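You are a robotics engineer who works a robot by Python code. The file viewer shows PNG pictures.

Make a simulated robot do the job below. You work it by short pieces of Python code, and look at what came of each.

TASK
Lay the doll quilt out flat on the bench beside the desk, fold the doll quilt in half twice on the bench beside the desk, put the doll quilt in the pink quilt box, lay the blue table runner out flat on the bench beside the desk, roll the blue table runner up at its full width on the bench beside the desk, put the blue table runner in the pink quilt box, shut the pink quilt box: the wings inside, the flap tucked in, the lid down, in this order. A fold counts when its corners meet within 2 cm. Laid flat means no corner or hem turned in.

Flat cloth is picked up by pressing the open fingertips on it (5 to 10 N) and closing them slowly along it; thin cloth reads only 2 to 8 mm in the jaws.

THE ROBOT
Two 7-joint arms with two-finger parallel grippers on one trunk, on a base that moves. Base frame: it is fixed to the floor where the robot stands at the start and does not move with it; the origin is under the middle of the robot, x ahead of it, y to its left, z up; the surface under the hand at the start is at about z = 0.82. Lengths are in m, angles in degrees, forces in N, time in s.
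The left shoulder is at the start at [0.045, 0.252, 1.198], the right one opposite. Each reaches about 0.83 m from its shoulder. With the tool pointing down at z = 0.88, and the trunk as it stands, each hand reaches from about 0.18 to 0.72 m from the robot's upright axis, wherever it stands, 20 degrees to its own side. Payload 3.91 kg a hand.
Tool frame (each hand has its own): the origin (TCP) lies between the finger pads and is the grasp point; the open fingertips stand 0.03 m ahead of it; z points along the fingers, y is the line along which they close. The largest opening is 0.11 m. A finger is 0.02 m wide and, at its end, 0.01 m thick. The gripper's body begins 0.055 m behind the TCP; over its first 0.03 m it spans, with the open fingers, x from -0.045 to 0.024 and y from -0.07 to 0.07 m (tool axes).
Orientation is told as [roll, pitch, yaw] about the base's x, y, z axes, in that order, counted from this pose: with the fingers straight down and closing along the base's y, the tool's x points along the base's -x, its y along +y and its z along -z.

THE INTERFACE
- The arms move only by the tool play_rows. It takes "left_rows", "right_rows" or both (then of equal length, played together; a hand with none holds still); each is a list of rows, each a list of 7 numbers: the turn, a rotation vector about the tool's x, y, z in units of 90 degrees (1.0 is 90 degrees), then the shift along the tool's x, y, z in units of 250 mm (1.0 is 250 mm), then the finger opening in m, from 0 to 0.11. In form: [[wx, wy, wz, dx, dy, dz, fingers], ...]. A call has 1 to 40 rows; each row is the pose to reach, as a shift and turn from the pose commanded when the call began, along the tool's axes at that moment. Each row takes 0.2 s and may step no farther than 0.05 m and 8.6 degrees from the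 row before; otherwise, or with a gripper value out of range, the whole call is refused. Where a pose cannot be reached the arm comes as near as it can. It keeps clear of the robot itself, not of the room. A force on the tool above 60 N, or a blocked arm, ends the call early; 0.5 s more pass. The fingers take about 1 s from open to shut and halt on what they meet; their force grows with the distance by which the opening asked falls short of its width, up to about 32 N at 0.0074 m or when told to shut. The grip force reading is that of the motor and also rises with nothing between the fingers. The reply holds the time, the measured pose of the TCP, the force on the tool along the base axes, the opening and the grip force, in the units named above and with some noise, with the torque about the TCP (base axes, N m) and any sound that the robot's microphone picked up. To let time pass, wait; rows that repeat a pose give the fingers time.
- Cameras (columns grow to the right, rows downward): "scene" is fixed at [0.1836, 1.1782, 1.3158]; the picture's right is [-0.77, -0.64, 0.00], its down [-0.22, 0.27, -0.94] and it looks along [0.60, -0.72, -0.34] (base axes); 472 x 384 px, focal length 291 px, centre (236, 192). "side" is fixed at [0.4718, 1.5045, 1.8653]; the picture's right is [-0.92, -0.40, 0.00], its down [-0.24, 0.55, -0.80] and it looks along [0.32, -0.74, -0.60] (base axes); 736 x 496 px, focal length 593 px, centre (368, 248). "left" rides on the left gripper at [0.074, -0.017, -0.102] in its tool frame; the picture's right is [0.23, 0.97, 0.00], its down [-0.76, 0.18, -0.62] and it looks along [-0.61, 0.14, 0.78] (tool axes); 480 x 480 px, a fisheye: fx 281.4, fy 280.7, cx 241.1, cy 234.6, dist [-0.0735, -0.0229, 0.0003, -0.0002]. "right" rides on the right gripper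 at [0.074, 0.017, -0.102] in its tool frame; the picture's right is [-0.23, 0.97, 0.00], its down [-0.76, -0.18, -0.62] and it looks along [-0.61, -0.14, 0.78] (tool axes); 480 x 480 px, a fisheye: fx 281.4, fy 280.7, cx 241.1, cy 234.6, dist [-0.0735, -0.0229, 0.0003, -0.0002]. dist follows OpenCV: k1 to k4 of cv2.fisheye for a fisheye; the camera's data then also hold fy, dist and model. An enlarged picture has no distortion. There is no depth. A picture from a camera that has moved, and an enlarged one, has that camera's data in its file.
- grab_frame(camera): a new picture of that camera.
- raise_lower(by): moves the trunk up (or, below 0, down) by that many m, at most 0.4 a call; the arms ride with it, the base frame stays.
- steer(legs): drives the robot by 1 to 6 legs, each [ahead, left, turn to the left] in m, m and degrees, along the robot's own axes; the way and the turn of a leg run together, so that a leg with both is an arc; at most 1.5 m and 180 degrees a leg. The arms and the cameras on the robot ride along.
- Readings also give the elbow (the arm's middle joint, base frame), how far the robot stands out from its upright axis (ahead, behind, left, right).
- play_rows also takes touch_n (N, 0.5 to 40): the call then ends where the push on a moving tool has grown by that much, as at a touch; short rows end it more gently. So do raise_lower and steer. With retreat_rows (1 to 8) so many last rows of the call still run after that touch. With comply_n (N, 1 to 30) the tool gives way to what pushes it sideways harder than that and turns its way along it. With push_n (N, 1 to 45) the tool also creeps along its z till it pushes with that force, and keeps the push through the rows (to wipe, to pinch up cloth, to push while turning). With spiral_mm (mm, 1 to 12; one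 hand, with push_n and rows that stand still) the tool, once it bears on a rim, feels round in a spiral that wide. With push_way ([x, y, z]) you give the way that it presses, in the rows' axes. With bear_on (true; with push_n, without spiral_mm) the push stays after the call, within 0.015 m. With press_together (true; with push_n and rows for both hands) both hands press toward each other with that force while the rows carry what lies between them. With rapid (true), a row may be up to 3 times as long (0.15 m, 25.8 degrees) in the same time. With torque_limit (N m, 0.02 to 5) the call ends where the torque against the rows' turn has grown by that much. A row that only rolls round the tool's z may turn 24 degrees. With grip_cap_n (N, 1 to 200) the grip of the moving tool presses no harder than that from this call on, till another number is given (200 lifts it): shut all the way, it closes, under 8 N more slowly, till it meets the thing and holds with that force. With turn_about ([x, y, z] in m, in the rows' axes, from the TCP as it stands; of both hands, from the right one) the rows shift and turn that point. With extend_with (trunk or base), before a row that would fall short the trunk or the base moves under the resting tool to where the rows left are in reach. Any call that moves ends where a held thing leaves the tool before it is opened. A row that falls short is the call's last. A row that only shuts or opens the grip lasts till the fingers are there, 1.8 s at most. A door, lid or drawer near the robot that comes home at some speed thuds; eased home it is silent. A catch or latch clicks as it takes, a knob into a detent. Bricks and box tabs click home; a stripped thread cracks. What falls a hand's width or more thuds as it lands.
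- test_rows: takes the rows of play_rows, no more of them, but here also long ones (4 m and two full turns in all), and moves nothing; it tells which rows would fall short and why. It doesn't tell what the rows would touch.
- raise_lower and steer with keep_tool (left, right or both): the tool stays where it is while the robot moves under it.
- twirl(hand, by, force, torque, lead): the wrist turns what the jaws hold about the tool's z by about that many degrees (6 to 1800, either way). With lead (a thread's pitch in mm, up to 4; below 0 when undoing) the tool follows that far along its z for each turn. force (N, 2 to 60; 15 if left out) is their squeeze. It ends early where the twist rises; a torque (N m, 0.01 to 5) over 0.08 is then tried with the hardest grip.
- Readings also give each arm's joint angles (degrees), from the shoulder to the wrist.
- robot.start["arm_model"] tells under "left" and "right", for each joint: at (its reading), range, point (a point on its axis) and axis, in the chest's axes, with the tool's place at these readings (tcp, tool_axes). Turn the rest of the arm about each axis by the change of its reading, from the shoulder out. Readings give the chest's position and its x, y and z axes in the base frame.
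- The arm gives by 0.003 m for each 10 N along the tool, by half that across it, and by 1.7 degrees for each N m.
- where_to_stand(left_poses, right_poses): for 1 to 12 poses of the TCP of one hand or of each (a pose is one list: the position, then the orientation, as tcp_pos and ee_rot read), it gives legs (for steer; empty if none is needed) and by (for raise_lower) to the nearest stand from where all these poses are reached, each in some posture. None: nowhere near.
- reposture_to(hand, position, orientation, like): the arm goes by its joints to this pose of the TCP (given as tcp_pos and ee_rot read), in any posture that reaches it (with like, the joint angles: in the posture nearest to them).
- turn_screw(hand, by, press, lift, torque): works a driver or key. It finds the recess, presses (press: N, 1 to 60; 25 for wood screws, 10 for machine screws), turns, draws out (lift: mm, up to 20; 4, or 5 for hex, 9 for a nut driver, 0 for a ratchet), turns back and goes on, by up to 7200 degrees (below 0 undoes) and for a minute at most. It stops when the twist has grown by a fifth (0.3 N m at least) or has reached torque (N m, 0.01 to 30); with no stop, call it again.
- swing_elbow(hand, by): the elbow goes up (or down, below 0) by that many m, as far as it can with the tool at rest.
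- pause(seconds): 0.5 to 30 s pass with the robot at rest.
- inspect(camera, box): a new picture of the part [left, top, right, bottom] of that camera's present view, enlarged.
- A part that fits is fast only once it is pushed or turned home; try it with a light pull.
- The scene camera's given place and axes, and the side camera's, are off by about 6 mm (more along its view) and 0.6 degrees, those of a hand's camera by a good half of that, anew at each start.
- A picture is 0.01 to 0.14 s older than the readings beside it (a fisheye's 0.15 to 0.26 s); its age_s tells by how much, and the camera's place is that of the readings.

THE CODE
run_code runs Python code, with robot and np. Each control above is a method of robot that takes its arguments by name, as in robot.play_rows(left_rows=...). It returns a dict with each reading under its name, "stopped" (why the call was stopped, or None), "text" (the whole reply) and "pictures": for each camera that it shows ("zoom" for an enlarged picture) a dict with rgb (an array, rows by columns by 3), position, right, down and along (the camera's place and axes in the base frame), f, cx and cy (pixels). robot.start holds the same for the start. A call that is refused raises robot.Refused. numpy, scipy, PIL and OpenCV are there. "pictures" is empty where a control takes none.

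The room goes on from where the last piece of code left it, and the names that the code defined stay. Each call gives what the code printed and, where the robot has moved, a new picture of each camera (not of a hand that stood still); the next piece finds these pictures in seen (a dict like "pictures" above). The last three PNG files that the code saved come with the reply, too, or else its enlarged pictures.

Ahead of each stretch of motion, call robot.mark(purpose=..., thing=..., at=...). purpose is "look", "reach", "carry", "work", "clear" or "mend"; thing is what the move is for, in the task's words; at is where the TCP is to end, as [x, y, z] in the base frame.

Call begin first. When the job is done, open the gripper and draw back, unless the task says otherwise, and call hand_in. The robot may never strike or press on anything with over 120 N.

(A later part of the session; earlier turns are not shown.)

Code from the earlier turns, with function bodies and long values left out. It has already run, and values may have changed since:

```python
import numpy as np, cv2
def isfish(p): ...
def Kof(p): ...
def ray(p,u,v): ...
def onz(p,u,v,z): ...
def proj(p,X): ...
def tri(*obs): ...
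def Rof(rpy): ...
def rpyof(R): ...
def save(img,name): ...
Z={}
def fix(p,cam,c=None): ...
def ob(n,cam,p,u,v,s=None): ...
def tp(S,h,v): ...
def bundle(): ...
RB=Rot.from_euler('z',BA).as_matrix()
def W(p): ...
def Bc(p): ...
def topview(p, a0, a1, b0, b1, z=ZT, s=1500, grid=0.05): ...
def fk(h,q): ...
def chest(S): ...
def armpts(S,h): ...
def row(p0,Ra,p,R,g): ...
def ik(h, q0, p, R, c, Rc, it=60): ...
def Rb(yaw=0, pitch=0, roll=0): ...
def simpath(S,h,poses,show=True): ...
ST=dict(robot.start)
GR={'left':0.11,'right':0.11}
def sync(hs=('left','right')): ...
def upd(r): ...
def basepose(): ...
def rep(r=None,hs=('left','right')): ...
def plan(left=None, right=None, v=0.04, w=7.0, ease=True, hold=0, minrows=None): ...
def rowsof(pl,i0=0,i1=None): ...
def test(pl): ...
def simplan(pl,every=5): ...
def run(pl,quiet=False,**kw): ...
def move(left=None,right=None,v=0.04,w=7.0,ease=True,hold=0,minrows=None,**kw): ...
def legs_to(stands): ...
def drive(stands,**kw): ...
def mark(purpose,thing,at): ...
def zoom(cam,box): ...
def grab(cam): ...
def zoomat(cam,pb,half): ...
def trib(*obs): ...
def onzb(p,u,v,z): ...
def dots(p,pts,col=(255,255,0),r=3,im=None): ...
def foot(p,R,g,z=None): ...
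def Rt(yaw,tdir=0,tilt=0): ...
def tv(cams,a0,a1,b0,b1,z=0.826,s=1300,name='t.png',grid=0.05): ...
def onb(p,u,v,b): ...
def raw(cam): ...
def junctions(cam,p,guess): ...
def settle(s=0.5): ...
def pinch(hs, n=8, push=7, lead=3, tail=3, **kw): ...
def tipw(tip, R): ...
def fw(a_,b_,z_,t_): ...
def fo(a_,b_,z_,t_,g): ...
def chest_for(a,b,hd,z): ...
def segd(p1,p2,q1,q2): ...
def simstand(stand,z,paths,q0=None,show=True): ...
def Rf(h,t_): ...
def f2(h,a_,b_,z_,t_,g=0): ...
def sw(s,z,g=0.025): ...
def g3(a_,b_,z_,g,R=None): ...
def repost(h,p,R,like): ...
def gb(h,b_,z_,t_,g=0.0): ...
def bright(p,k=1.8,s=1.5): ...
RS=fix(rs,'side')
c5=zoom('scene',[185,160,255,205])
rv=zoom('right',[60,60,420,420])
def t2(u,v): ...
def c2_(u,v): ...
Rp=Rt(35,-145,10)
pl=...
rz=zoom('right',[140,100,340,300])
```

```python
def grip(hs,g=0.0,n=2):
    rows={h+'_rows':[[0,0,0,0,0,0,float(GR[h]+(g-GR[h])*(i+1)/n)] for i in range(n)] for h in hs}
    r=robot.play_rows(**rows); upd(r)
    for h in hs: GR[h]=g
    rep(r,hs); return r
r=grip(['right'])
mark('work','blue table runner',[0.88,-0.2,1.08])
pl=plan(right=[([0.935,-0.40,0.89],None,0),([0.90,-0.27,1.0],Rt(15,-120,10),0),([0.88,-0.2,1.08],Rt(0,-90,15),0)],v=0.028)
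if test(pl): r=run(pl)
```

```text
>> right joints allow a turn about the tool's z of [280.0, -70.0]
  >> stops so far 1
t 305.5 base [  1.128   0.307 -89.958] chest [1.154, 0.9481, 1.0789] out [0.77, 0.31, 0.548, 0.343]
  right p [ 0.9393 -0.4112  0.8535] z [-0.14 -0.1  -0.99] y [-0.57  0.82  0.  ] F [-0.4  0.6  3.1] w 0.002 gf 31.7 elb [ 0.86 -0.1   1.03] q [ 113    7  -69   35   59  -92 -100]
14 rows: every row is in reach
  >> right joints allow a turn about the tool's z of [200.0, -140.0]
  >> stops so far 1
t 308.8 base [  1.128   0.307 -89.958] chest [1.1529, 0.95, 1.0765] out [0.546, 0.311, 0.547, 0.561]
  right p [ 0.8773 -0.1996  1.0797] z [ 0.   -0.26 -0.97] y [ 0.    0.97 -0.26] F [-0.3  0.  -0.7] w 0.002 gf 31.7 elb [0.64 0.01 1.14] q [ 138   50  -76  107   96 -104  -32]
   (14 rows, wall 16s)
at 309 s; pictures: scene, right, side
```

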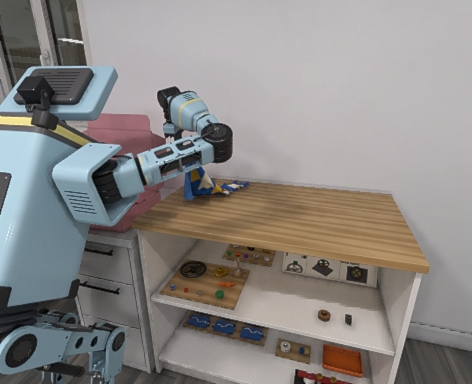

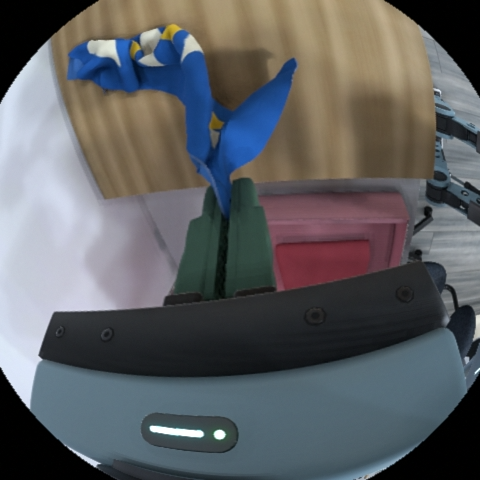

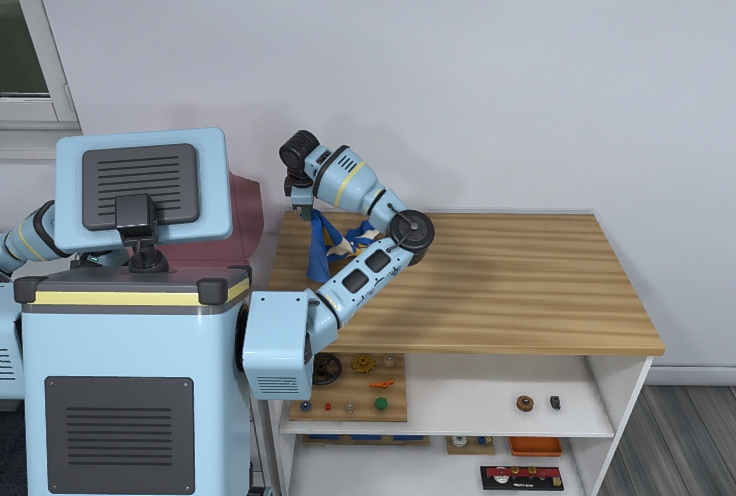

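```python
import inspect as _i, os
print(os.listdir('.'))
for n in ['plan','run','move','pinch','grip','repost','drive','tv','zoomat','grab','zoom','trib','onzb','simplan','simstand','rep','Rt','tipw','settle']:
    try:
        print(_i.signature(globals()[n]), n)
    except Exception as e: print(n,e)
ps=grab('side'); pc=grab('scene'); pr=grab('right'); pl_=grab('left')
save(ps['rgb'],'a.png'); save(pr['rgb'],'b.png'); save(pl_['rgb'],'c.png')
print(basepose())
```

```text
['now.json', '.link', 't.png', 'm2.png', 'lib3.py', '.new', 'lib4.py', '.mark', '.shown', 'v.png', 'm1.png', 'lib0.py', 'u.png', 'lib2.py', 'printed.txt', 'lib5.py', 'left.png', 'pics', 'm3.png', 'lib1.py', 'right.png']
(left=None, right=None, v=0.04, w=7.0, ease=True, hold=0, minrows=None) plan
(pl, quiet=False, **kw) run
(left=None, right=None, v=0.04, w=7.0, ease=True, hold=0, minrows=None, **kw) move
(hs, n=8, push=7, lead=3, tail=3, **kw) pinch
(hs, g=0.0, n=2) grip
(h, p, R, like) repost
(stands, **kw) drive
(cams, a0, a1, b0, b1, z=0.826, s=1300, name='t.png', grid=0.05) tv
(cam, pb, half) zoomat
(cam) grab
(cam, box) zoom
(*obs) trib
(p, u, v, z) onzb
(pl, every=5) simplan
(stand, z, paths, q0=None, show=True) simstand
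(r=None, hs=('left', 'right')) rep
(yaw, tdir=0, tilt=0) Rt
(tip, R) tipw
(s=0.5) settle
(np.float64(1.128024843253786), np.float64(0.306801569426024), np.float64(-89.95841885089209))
at 310 s; pictures: a.png, b.png, c.png
```

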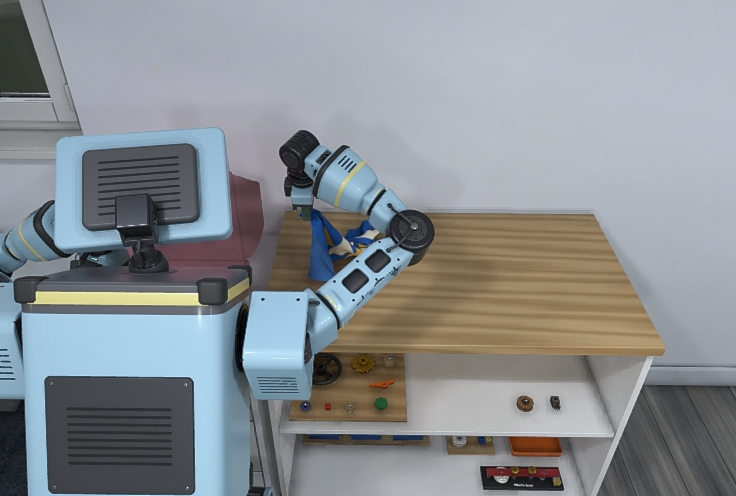

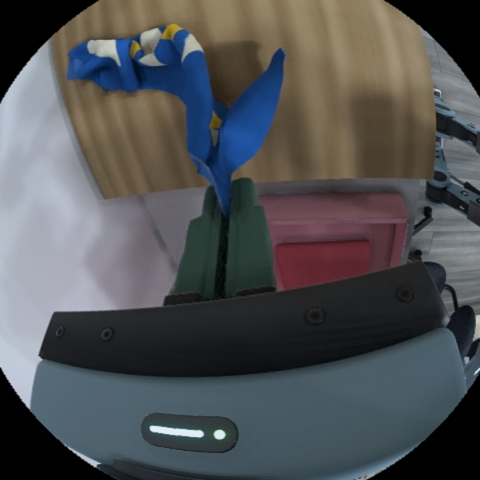

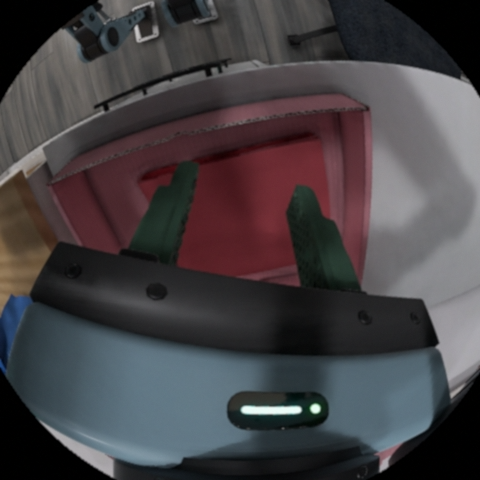

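```python
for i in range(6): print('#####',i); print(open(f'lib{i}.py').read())
z1=zoom('side',[280,180,400,300]); z2=zoom('scene',[140,120,260,240]); z3=zoom('right',[40,0,320,280])
save(z1['rgb'],'a.png'); save(z2['rgb'],'b.png'); save(z3['rgb'],'c.png')
```

```text
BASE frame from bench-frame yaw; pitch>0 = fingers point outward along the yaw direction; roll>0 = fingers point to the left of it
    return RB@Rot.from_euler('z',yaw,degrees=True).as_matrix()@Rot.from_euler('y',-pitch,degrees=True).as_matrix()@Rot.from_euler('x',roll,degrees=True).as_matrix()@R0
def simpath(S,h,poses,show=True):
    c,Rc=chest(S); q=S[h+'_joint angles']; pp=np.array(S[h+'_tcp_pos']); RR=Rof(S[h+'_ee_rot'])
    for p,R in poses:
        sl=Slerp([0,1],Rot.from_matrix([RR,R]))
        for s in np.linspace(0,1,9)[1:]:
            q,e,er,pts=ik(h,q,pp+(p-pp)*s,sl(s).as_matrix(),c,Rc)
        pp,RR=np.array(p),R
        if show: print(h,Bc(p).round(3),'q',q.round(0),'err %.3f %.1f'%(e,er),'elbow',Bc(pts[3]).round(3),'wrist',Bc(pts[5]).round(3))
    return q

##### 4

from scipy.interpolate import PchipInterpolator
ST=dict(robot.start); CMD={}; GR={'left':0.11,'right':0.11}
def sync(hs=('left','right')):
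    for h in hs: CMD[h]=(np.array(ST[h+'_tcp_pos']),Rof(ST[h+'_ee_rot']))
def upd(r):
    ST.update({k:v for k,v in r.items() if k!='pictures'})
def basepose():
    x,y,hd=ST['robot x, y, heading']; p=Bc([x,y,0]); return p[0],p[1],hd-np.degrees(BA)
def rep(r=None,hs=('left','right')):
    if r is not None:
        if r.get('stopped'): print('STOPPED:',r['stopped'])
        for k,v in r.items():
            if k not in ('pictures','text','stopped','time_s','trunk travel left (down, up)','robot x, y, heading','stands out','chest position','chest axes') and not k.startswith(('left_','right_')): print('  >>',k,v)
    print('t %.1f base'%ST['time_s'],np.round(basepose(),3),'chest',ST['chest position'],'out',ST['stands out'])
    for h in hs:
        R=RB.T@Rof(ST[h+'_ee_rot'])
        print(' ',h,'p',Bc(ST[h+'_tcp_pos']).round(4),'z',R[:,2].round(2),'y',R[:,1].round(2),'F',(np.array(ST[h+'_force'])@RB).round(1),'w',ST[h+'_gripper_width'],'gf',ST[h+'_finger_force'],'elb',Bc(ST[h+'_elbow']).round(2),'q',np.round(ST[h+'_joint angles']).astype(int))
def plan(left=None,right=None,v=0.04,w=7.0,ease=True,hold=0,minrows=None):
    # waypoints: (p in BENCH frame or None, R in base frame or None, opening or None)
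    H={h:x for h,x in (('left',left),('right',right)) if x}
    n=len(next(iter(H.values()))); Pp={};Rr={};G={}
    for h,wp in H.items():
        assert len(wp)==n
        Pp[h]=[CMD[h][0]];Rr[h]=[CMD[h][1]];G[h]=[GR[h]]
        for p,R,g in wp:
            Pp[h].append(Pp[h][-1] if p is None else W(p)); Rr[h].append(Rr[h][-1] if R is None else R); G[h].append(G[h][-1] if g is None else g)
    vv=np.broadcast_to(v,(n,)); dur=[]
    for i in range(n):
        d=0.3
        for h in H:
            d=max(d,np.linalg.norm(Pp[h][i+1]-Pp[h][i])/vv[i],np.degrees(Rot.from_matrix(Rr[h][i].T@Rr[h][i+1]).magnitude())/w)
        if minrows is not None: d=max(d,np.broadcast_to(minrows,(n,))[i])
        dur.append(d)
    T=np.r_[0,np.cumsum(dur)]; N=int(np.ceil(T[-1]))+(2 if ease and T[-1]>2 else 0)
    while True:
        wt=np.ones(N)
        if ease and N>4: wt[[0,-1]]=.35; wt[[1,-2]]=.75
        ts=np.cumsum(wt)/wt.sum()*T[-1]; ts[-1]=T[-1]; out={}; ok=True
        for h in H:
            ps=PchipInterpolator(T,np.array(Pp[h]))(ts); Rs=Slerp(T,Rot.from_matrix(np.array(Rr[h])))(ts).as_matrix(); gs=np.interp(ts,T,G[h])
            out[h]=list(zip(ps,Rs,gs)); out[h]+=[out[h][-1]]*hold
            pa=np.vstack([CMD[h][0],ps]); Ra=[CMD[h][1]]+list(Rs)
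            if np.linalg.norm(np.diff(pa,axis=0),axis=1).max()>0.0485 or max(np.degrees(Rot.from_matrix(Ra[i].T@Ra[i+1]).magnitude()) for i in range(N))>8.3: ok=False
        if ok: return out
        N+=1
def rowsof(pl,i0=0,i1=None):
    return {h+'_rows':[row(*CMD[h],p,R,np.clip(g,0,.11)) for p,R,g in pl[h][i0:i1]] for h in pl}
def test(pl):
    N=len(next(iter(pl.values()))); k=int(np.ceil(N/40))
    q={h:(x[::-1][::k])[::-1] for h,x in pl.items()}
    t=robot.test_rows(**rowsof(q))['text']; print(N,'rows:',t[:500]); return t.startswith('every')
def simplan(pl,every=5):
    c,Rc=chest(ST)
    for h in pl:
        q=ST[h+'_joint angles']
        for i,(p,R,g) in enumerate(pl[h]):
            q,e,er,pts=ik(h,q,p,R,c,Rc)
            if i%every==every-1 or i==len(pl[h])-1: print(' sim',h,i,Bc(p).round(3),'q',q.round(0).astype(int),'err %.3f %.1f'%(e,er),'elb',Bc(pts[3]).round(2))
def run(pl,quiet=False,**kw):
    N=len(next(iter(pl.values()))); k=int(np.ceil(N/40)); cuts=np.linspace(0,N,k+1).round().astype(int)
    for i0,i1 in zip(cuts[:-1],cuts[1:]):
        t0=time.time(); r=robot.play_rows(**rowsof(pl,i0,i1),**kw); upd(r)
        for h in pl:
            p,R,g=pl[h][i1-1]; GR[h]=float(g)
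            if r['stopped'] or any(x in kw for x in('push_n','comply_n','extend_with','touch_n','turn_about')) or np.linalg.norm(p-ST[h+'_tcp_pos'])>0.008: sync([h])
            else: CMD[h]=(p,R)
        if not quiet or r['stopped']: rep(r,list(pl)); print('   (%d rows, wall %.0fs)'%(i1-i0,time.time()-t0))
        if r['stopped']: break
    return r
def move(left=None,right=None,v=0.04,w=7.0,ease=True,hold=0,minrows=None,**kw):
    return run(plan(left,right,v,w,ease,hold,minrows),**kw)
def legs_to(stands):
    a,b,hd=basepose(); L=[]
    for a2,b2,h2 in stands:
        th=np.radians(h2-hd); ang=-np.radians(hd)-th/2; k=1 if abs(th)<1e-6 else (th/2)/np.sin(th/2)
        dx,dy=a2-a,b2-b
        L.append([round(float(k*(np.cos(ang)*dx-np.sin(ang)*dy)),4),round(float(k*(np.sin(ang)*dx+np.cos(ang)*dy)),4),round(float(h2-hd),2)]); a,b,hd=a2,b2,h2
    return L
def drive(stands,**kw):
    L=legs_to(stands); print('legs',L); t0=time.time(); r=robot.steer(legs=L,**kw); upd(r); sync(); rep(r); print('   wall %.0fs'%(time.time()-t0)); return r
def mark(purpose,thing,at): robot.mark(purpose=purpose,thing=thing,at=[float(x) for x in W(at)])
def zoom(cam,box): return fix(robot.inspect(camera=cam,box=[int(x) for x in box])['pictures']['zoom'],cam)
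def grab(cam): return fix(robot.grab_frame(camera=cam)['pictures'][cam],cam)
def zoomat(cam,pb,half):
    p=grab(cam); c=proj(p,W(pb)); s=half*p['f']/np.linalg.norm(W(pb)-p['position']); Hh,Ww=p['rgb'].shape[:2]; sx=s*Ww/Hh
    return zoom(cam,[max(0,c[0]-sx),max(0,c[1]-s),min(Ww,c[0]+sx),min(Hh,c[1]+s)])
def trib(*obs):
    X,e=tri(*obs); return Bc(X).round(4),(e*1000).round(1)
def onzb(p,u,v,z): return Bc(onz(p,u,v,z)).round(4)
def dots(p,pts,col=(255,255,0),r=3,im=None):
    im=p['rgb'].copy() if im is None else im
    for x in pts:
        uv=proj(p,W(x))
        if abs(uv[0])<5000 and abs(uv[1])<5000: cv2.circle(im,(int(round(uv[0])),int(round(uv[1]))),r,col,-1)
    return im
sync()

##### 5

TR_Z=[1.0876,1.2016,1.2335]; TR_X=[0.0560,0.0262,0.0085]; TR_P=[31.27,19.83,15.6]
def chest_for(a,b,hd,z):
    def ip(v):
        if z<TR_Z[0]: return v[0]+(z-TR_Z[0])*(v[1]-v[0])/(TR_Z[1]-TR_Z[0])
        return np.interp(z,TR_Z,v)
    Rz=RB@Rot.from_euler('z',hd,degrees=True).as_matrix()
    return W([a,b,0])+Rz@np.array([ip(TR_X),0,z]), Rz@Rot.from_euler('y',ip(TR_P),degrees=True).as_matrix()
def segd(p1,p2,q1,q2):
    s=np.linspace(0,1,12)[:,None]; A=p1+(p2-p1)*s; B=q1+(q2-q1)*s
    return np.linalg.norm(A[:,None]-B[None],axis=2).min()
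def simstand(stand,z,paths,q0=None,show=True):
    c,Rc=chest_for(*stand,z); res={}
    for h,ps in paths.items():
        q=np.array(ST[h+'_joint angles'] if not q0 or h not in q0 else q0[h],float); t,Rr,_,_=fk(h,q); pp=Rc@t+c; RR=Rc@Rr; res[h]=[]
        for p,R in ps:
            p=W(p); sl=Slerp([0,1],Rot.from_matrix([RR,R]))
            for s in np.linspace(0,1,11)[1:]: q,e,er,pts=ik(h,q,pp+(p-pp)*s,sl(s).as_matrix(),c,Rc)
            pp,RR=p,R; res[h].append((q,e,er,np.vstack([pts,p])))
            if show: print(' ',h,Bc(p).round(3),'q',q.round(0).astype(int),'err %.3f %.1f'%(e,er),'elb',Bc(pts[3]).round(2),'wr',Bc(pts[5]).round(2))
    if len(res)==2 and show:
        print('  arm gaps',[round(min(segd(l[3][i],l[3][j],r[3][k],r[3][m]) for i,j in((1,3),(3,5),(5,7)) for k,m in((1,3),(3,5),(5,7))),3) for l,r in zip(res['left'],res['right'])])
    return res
at 310 s; pictures: a.png, b.png, c.png
```

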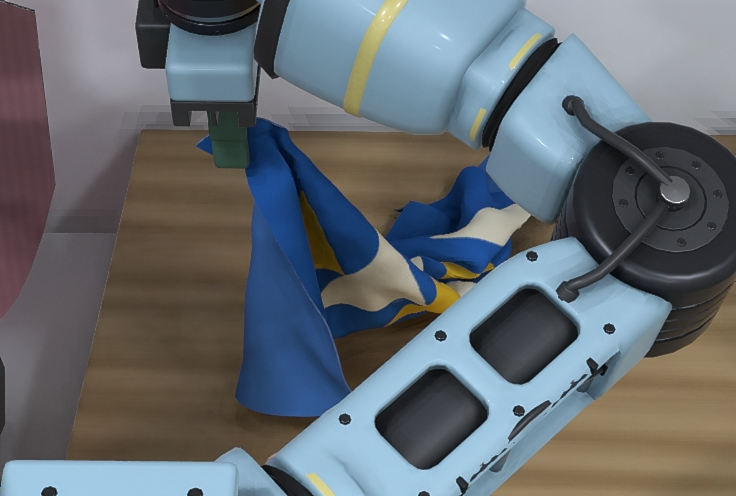

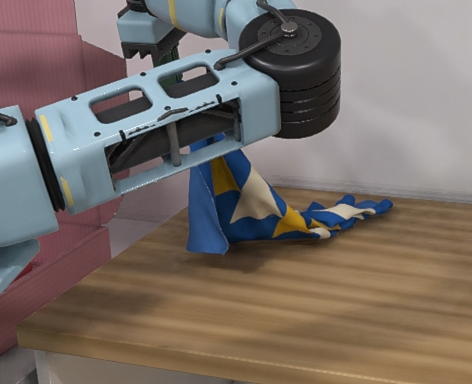

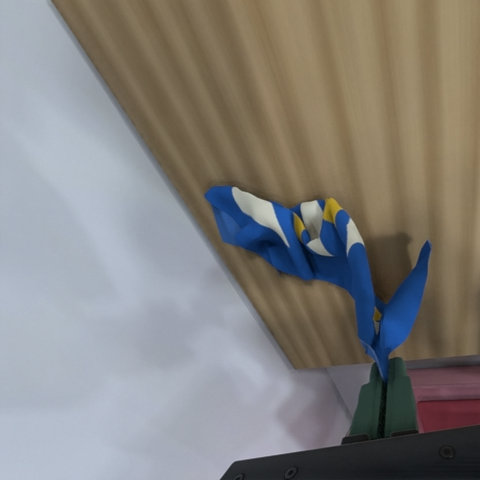

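```python
z1=zoom('side',[295,195,375,295]); z2=zoom('scene',[175,150,245,210]); z3=zoom('right',[170,30,310,230])
save(bright(z1) if False else z1['rgb'],'a.png'); save(cv2.resize(z2['rgb'],None,fx=2,fy=2),'b.png'); save(cv2.resize(z3['rgb'],None,fx=2,fy=2),'c.png')
print(z1['rgb'].shape,z2['rgb'].shape,z3['rgb'].shape)
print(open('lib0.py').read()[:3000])
```

```text
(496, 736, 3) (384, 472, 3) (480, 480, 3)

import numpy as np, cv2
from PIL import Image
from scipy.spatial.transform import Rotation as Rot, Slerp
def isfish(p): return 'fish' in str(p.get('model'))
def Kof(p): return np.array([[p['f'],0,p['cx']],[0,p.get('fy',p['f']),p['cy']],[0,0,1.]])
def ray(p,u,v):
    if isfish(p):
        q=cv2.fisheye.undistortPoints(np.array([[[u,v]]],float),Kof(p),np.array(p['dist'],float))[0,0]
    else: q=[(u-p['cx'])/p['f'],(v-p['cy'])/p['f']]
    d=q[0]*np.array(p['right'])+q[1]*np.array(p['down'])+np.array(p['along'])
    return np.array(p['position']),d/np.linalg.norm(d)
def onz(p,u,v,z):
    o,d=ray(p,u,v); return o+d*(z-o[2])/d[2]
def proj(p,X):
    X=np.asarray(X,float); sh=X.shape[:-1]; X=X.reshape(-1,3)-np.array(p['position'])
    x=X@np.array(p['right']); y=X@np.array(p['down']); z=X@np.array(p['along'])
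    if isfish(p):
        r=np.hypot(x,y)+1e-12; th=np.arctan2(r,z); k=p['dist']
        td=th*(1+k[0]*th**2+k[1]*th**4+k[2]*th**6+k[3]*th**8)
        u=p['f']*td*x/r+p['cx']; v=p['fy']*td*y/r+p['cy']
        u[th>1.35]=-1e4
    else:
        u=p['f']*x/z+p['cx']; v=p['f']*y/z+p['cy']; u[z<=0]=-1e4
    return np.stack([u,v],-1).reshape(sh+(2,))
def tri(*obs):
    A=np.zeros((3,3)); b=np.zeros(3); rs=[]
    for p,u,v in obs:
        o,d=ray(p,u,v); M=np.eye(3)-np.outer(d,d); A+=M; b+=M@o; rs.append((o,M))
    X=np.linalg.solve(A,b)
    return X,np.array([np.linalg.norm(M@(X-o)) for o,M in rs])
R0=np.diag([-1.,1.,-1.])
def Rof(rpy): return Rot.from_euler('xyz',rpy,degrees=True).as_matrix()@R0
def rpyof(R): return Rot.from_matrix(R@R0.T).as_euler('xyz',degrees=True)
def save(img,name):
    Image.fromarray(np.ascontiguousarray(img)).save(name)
at 310 s; pictures: a.png, b.png, c.png
```

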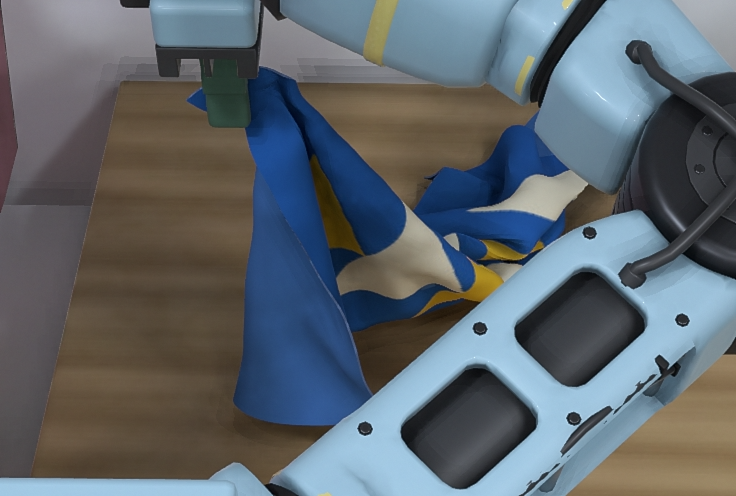

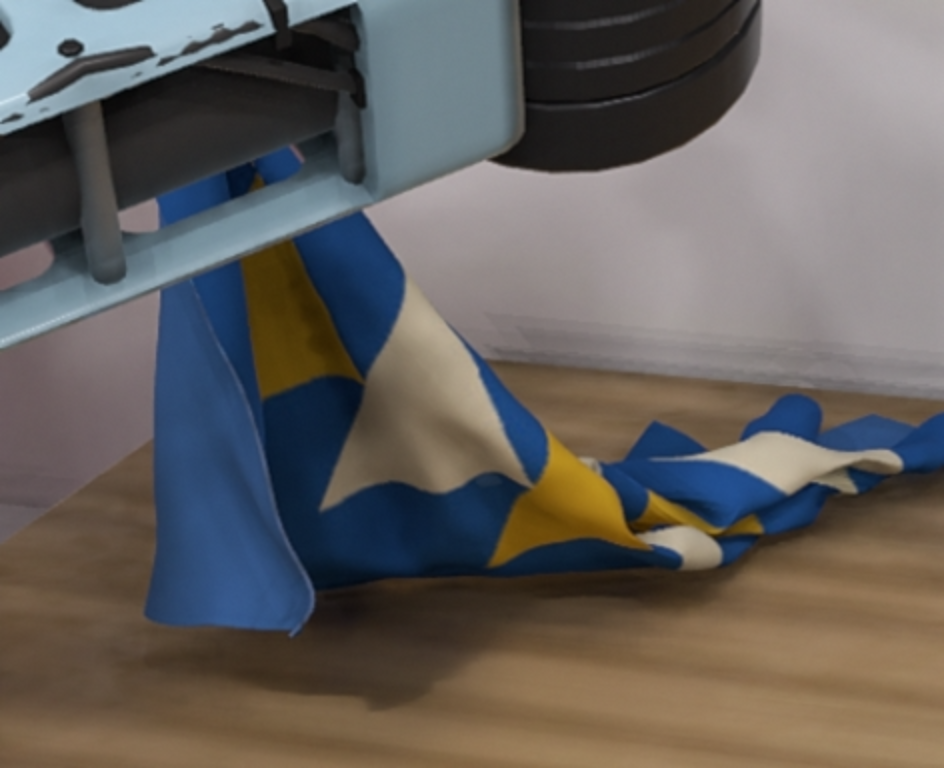

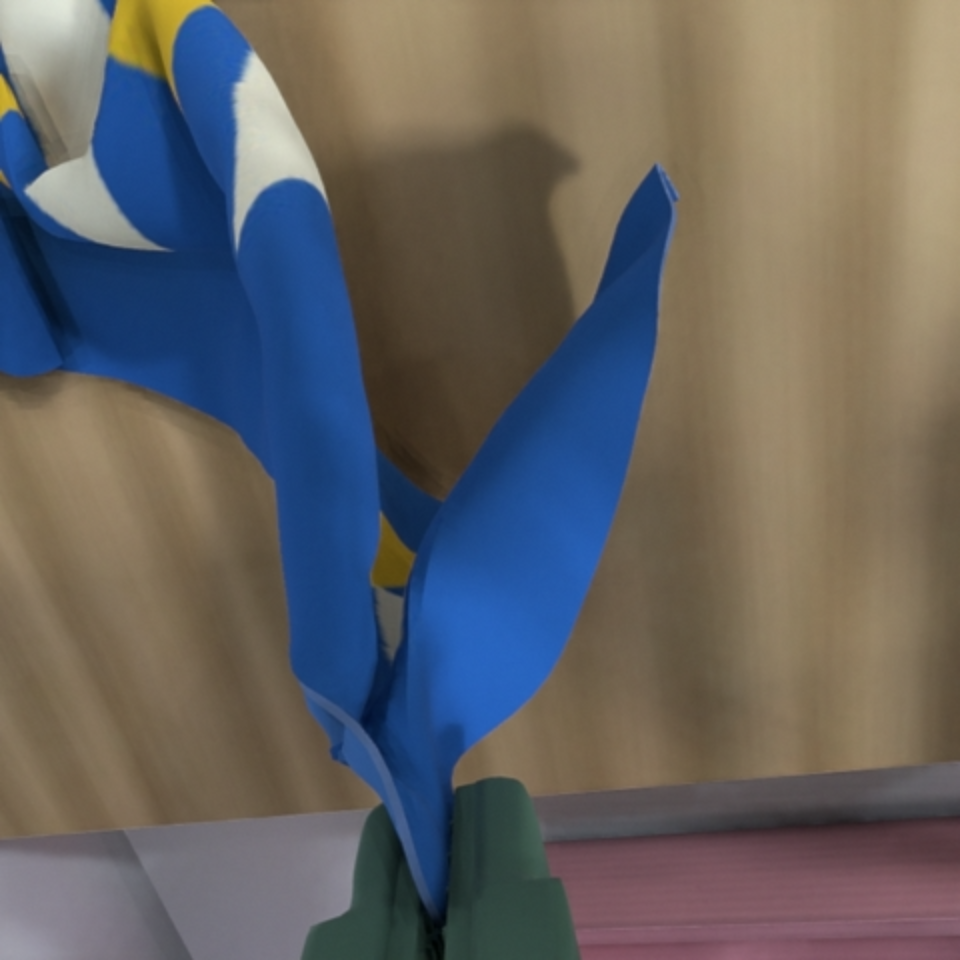

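```python
print('P2',trib((z3,659/2,166/2),(z2,294/2,636/2)))
print('P2 alt',trib((z3,676/2,200/2),(z2,294/2,636/2)))
print('P2 alt',trib((z3,676/2,200/2),(z2,313/2,600/2)))
print('fold bottom',trib((z1,235,403),(z2,146/2,617/2)))
print('P1 tip', Bc(ST['right_tcp_pos']))
print('white tip',trib((z1,339,295),(z2,320/2,512/2)))
print('white top',trib((z1,403,203),(z2,407/2,277/2),(z3,250/2,52/2)))
rep()
```

```text
P2 (array([ 0.8103, -0.1907,  0.8588]), array([3.7, 3.7]))
P2 alt (array([ 0.8142, -0.1892,  0.8585]), array([0.4, 0.4]))
P2 alt (array([ 0.8106, -0.1894,  0.8712]), array([3.8, 3.8]))
fold bottom (array([ 0.8906, -0.2361,  0.8395]), array([1., 1.]))
P1 tip [ 0.8773 -0.1996  1.0797]
white tip (array([ 0.8393, -0.284 ,  0.8716]), array([8.1, 8.1]))
white top (array([ 0.7868, -0.2396,  0.9722]), array([ 7.8,  4.7, 10.1]))
t 308.8 base [  1.128   0.307 -89.958] chest [1.1529, 0.95, 1.0765] out [0.546, 0.311, 0.547, 0.561]
  left p [ 1.3227 -0.04    0.97  ] z [ 0.  0. -1.] y [ 0.91 -0.42  0.  ] F [-0.3  0.6 -0.1] w 0.0506 gf 0.0 elb [ 1.6  -0.02  1.03] q [ 108   45  -54  137  103 -115   67]
  right p [ 0.8773 -0.1996  1.0797] z [ 0.   -0.26 -0.97] y [ 0.    0.97 -0.26] F [-0.3  0.  -0.7] w 0.002 gf 31.7 elb [0.64 0.01 1.14] q [ 138   50  -76  107   96 -104  -32]
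at 310 s; pictures: none, as the robot has not moved
```

```python
print(ST['trunk travel left (down, up)'], 'origin', Bc([0,0,0]).round(3))
am=robot.start['arm_model']
print({h:[j['range'] for j in am[h]['joints']] if 'joints' in am[h] else am[h].keys() for h in ('left','right')})
def Rzx(z,x):
    z=np.array(z,float); z/=np.linalg.norm(z); x=np.array(x,float); x-=z*(x@z); x/=np.linalg.norm(x)
    return RB@np.c_[x,np.cross(z,x),z]
print((RB.T@Rt(0,-90,15)).round(2)); print((RB.T@Rt(-90)).round(2))
RL1=Rzx([-1,-1,-0.15],[0,0,1])
res=simstand((0.93,0.305,-90),1.255,{'right':[((0.877,-0.2,1.26),Rt(0,-90,15)),((0.86,-0.25,1.32),Rt(-65,-90,25)),((0.85,-0.27,1.36),Rt(-130,-90,35)),((0.85,-0.27,1.36),Rt(-130,-90,35))],
 'left':[((1.125,-0.04,1.15),Rt(-115)),((1.08,-0.08,1.15),Rzx([-0.5,-0.5,-1],[0.5,-1,0])),((1.0,-0.12,1.15),RL1),((0.89,-0.23,1.14),RL1)]})
```

```text
[-0.331, 0.183] origin [-0.304 -0.177  0.   ]
{'left': dict_keys(['at', 'range', 'point', 'axis', 'slides', 'tcp', 'tool_axes']), 'right': dict_keys(['at', 'range', 'point', 'axis', 'slides', 'tcp', 'tool_axes'])}
[[-1.   -0.    0.  ]
 [-0.    0.97 -0.26]
 [-0.   -0.26 -0.97]]
[[-0.  1.  0.]
 [ 1.  0.  0.]
 [ 0.  0. -1.]]
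  right [ 0.877 -0.2    1.26 ] q [126  18 -85  86  95 -97 -22] err 0.000 0.0 elb [ 0.6  -0.03  1.37] wr [ 0.88 -0.15  1.44]
  right [ 0.86 -0.25  1.32] q [130  17 -85  77  89 -95  35] err 0.000 0.0 elb [ 0.61 -0.02  1.39] wr [ 0.86 -0.17  1.49]
  right [ 0.85 -0.27  1.36] q [133  18 -85  76  83 -91  98] err 0.000 0.0 elb [ 0.6  -0.01  1.4 ] wr [ 0.85 -0.16  1.52]
  right [ 0.85 -0.27  1.36] q [133  18 -85  76  83 -91  98] err 0.000 0.0 elb [ 0.6  -0.01  1.4 ] wr [ 0.85 -0.16  1.52]
  left [ 1.125 -0.04   1.15 ] q [  96   46  -61  128   99 -111   57] err 0.000 0.0 elb [1.4  0.03 1.22] wr [ 1.13 -0.04  1.34]
  left [ 1.08 -0.08  1.15] q [ 89  55 -60 138  76 -79 -70] err 0.000 0.0 elb [1.44 0.07 1.21] wr [ 1.16 -0.    1.31]
  left [ 1.   -0.12  1.15] q [ 88  55 -90 139  -9 -40 -95] err 0.000 0.0 elb [1.44 0.07 1.19] wr [1.13 0.01 1.17]
  left [ 0.89 -0.23  1.14] q [ 91  30 -90 110  -6 -36 -95] err 0.000 0.0 elb [ 1.32 -0.02  1.18] wr [ 1.02 -0.1   1.16]
  arm gaps [np.float64(0.282), np.float64(0.326), np.float64(0.298), np.float64(0.227)]
at 310 s; pictures: none, as the robot has not moved
```

```python
print(am['left']['range'],am['right']['range'])
mark('carry','blue table runner',(0.85,-0.27,1.37))
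r=robot.raise_lower(by=0.17); upd(r); sync(); rep(r)
r=drive([(0.95,0.305,-90)],keep_tool='right')
pl=plan(right=[((0.865,-0.24,1.31),Rt(-60,-90,22),0),((0.85,-0.27,1.37),Rt(-120,-90,32),0)],
        left=[((1.10,-0.07,1.15),Rzx([-0.5,-0.5,-1],[0.5,-1,0]),0.06),((1.04,-0.10,1.15),RL1,0.07)],w=7.5)
test(pl); simplan(pl)
```

```text
[[-66.0, 170.0], [-23.0, 147.0], [-147.0, 147.0], [2.0, 144.0], [-164.0, 164.0], [-115.0, 115.0], [-172.0, 172.0]] [[-66.0, 170.0], [-23.0, 147.0], [-147.0, 147.0], [2.0, 144.0], [-164.0, 164.0], [-115.0, 115.0], [-172.0, 172.0]]
  >> stops so far 1
t 312.7 base [  1.128   0.307 -89.958] chest [1.1292, 1.0087, 1.2526] out [0.548, 0.28, 0.544, 0.525]
  left p [ 1.3236 -0.0415  1.1392] z [-0. -0. -1.] y [ 0.91 -0.42 -0.  ] F [ 0.   0.5 -0.2] w 0.0506 gf 0.1 elb [1.6  0.04 1.21] q [  88   45  -60  126   96 -112   55]
  right p [ 0.879  -0.2019  1.2472] z [ 0.   -0.26 -0.97] y [ 0.    0.97 -0.26] F [ 0.3 -0.5 -1.5] w 0.002 gf 31.7 elb [0.68 0.02 1.26] q [ 100   40  -57   94   79 -114  -41]
legs [[0.0016, -0.178, -0.04]]
  >> stops so far 1
t 316.7 base [  0.949   0.303 -90.058] chest [0.9662, 0.9373, 1.2528] out [0.545, 0.28, 0.543, 0.391]
  left p [ 1.1463 -0.0424  1.141 ] z [-0. -0. -1.] y [ 0.91 -0.42 -0.  ] F [-0.3 -0.3  0.5] w 0.0506 gf 0.1 elb [1.42 0.04 1.21] q [  88   45  -60  126   96 -112   55]
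  right p [ 0.8787 -0.2014  1.2464] z [ 0.   -0.25 -0.97] y [ 0.    0.97 -0.25] F [-0.   0.2 -0.3] w 0.002 gf 31.8 elb [ 0.64 -0.04  1.28] q [ 103   15  -61   86   75 -114  -26]
   wall 8s
31 rows: left hand would fall short: row 22, 23, 24, 25, 26, 27, 28 (row 22: joint 4 at its end (1 is at the shoulder); short by 0.002 m and 3.0 degrees; another posture of the arm reaches the last pose; with extend_with the robot looks for a place from which the rows are in reach)
 sim left 4 [ 1.139 -0.047  1.144] q [  89   45  -60  131   88 -111   28] err 0.000 0.0 elb [1.42 0.04 1.21]
 sim left 9 [ 1.127 -0.055  1.148] q [  88   47  -60  137   79 -104   -6] err 0.000 0.0 elb [1.43 0.05 1.21]
 sim left 14 [ 1.111 -0.064  1.15 ] q [ 85  52 -59 139  74 -90 -44] err 0.000 0.0 elb [1.45 0.07 1.2 ]
 sim left 19 [ 1.093 -0.074  1.15 ] q [ 82  55 -59 141  66 -77 -76] err 0.000 0.0 elb [1.46 0.08 1.2 ]
 sim left 24 [ 1.069 -0.086  1.15 ] q [ 108   59 -101  143   31  -49  -79] err 0.015 2.5 elb [1.47 0.09 1.27]
 sim left 29 [ 1.042 -0.099  1.15 ] q [ 117   53 -127  142  -25  -45  -64] err 0.000 0.0 elb [1.45 0.07 1.3 ]
 sim left 30 [ 1.04 -0.1   1.15] q [ 116   53 -127  141  -28  -44  -64] err 0.000 0.0 elb [1.45 0.07 1.29]
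 sim right 4 [ 0.876 -0.21   1.259] q [ 103   15  -60   84   73 -114  -14] err 0.000 0.0 elb [ 0.64 -0.04  1.28]
 sim right 9 [ 0.873 -0.221  1.277] q [ 105   14  -58   82   71 -114    1] err 0.000 0.0 elb [ 0.64 -0.04  1.29]
 sim right 14 [ 0.868 -0.232  1.296] q [ 106   14  -57   79   69 -114   15] err 0.000 0.0 elb [ 0.65 -0.04  1.3 ]
 sim right 19 [ 0.863 -0.244  1.318] q [ 108   13  -56   75   66 -114   32] err 0.000 0.0 elb [ 0.65 -0.04  1.31]
 sim right 24 [ 0.857 -0.257  1.342] q [ 109   12  -53   74   61 -113   53] err 0.000 0.0 elb [ 0.65 -0.04  1.32]
 sim right 29 [ 0.851 -0.269  1.368] q [ 110   10  -51   70   55 -113   73] err 0.000 0.0 elb [ 0.66 -0.03  1.33]
 sim right 30 [ 0.85 -0.27  1.37] q [ 110   10  -50   70   55 -113   75] err 0.000 0.0 elb [ 0.66 -0.03  1.33]
at 317 s; pictures: scene, right, left, side
```

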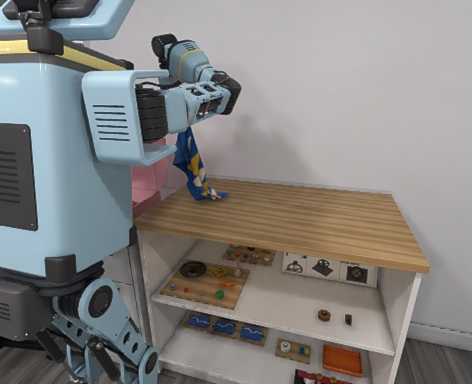

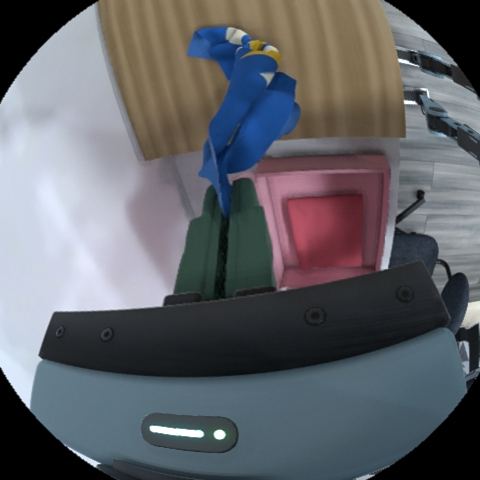

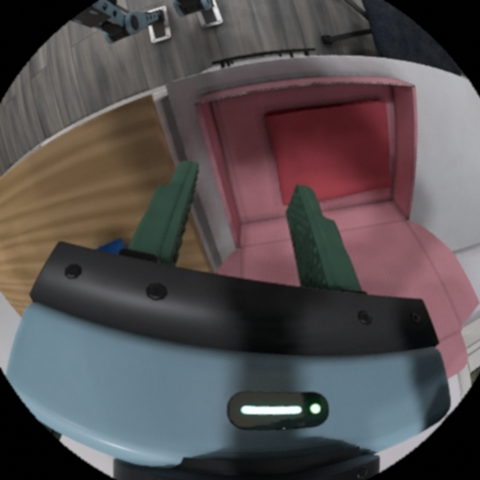

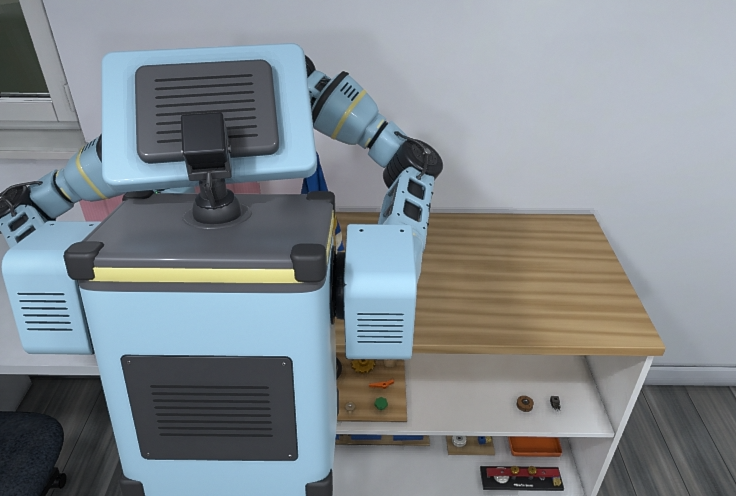

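```python
pl=plan(right=[((0.865,-0.25,1.31),Rt(-60,-90,25),0),((0.85,-0.29,1.37),Rt(-120,-90,38),0)],
        left=[((1.09,-0.11,1.15),Rzx([-0.5,-0.5,-1],[0.5,-1,0]),0.06),((1.02,-0.14,1.15),RL1,0.07)],w=7.5)
if test(pl):
    mark('reach','blue table runner (second corner)',(1.02,-0.14,1.15))
    r=run(pl)
```

```text
31 rows: every row is in reach
  >> left joints allow a turn about the tool's z of [130.0, -280.0]
  >> right joints allow a turn about the tool's z of [100.0, -250.0]
  >> stops so far 1
t 324.6 base [  0.949   0.303 -90.058] chest [0.9655, 0.9382, 1.2525] out [0.621, 0.28, 0.566, 0.394]
  left p [ 1.0194 -0.1394  1.1484] z [-0.7  -0.7  -0.11] y [-0.71  0.71 -0.  ] F [0.2 0.1 0.4] w 0.0693 gf 0.0 elb [1.45 0.08 1.16] q [  76   52  -80  133   -2  -35 -104]
  right p [ 0.8518 -0.2884  1.3711] z [-0.   -0.62 -0.78] y [ 0.87 -0.39  0.31] F [-0.2  0.6 -0.3] w 0.002 gf 32.0 elb [ 0.63 -0.02  1.36] q [118  16 -68  71  66 -98  80]
   (31 rows, wall 39s)
at 325 s; pictures: scene, right, left, side
```

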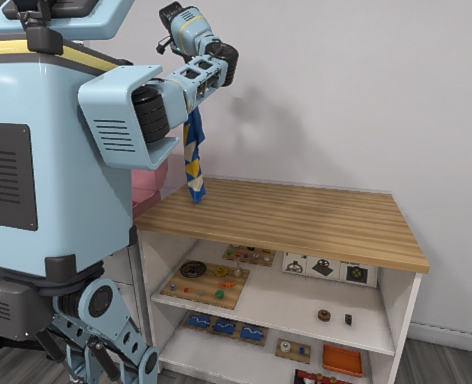

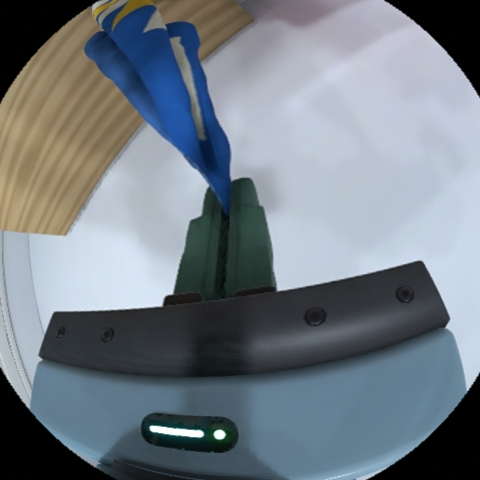

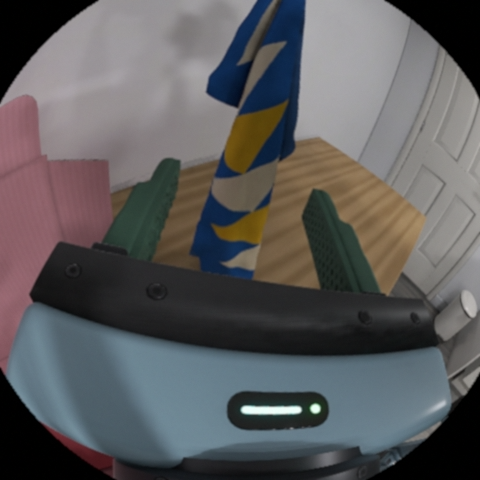

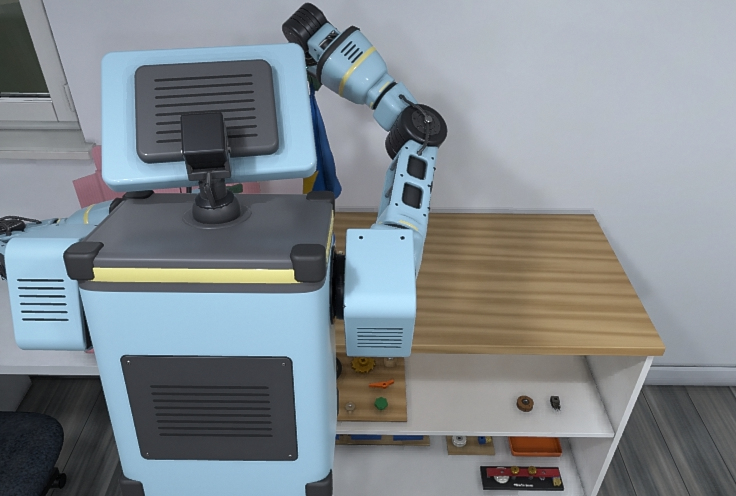

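```python
z1=zoom('left',[150,0,360,210]); z2=zoom('scene',[150,100,240,215]); z3=zoom('right',[60,0,270,210]); z4=zoom('left',[150,140,310,300])
save(cv2.resize(z1['rgb'],None,fx=2,fy=2),'a.png'); save(cv2.resize(z2['rgb'],None,fx=2,fy=2),'b.png'); save(cv2.resize(z3['rgb'],None,fx=2,fy=2),'c.png')
```

```text
at 325 s; pictures: a.png, b.png, c.png
```

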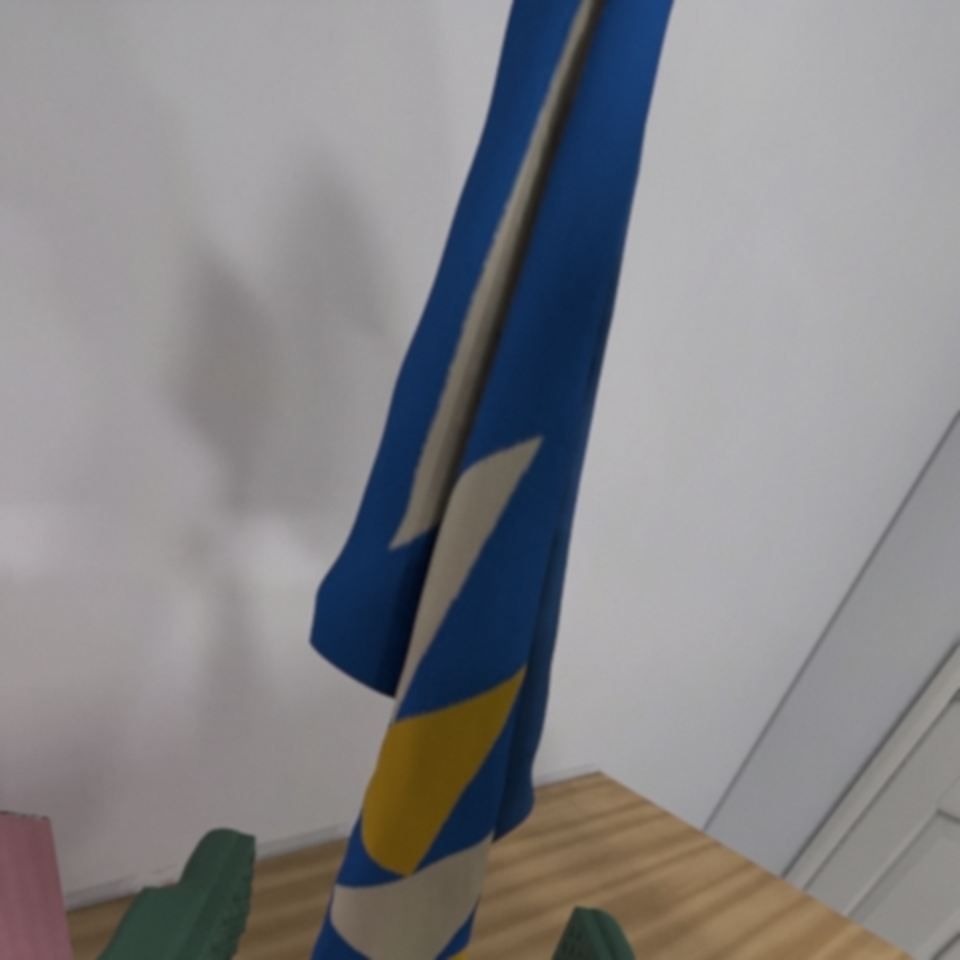

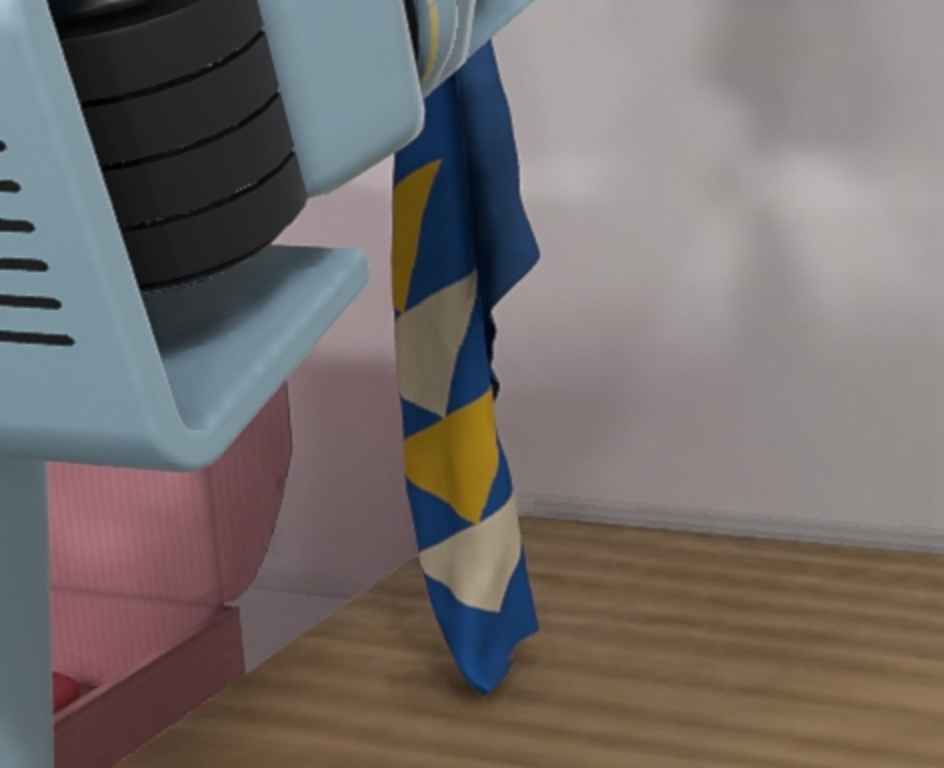

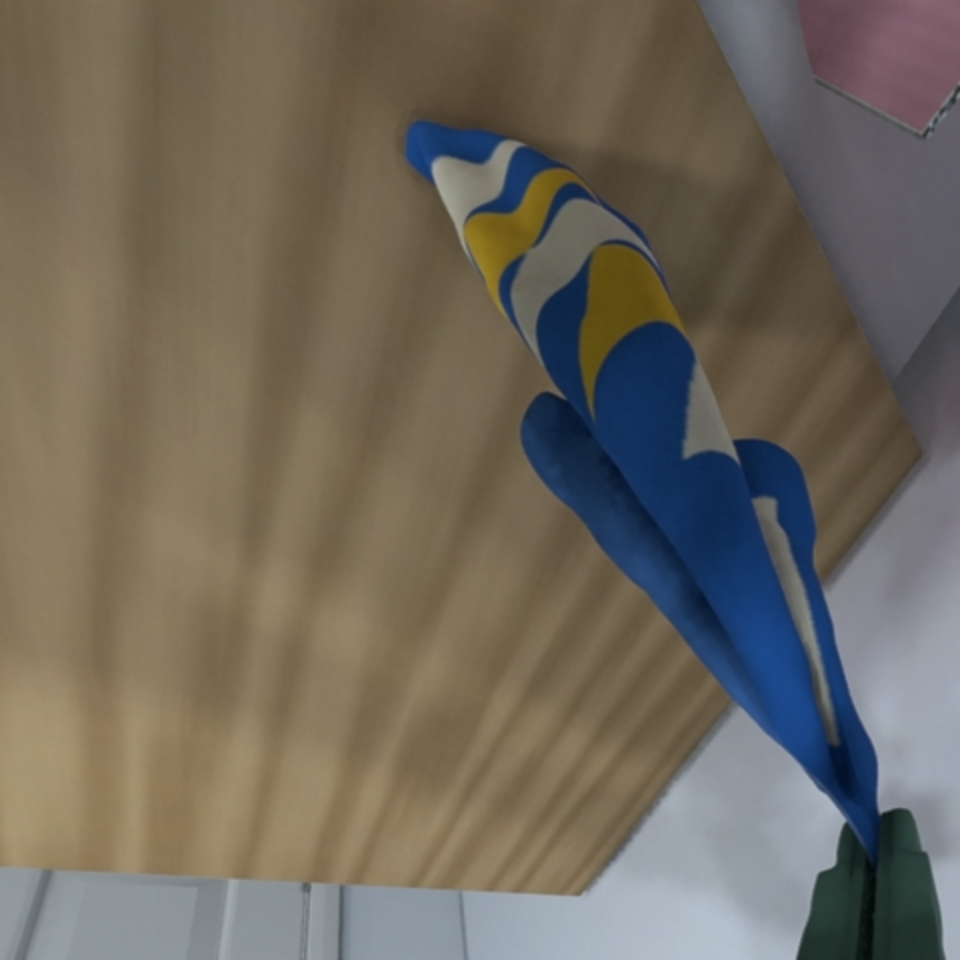

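```python
print('bottom',trib((z2,487/2,694/2),(z3,415/2,125/2)))
print('right lobe',trib((z1,533/2,803/2),(z2,540/2,257/2),(z3,540/2,400/2)))
print('left lobe',trib((z1,312/2,640/2),(z3,785/2,447/2)))
print('white1 tip',trib((z1,390/2,547/2),(z3,775/2,500/2)))
print('white2 tip',trib((z1,542/2,437/2),(z3,685/2,457/2)))
print('yellow tip',trib((z1,527/2,665/2),(z3,594/2,415/2),(z2,440/2,160/2)))
z5=zoom('side',[280,80,380,215]); z6=zoom('left',[190,40,290,170])
save(z5['rgb'],'a.png'); save(cv2.resize(bright(z6) if isinstance(bright(z6),np.ndarray) else bright(z6)['rgb'],None,fx=2,fy=2),'b.png'); save(cv2.resize(z4['rgb'],None,fx=2,fy=2),'c.png')
```

```text
bottom (array([ 0.8292, -0.2163,  0.8253]), array([6.3, 6.3]))
right lobe (array([ 0.8077, -0.2509,  1.0934]), array([ 5.6, 21.1, 18.3]))
left lobe (array([ 0.8997, -0.3197,  1.1402]), array([5.1, 5.1]))
white1 tip (array([ 0.882 , -0.3061,  1.18  ]), array([2., 2.]))
white2 tip (array([ 0.875 , -0.2546,  1.2249]), array([2., 2.]))
yellow tip (array([ 0.8503, -0.2486,  1.1588]), array([1.8, 2.1, 2.1]))
at 325 s; pictures: a.png, b.png, c.png
```

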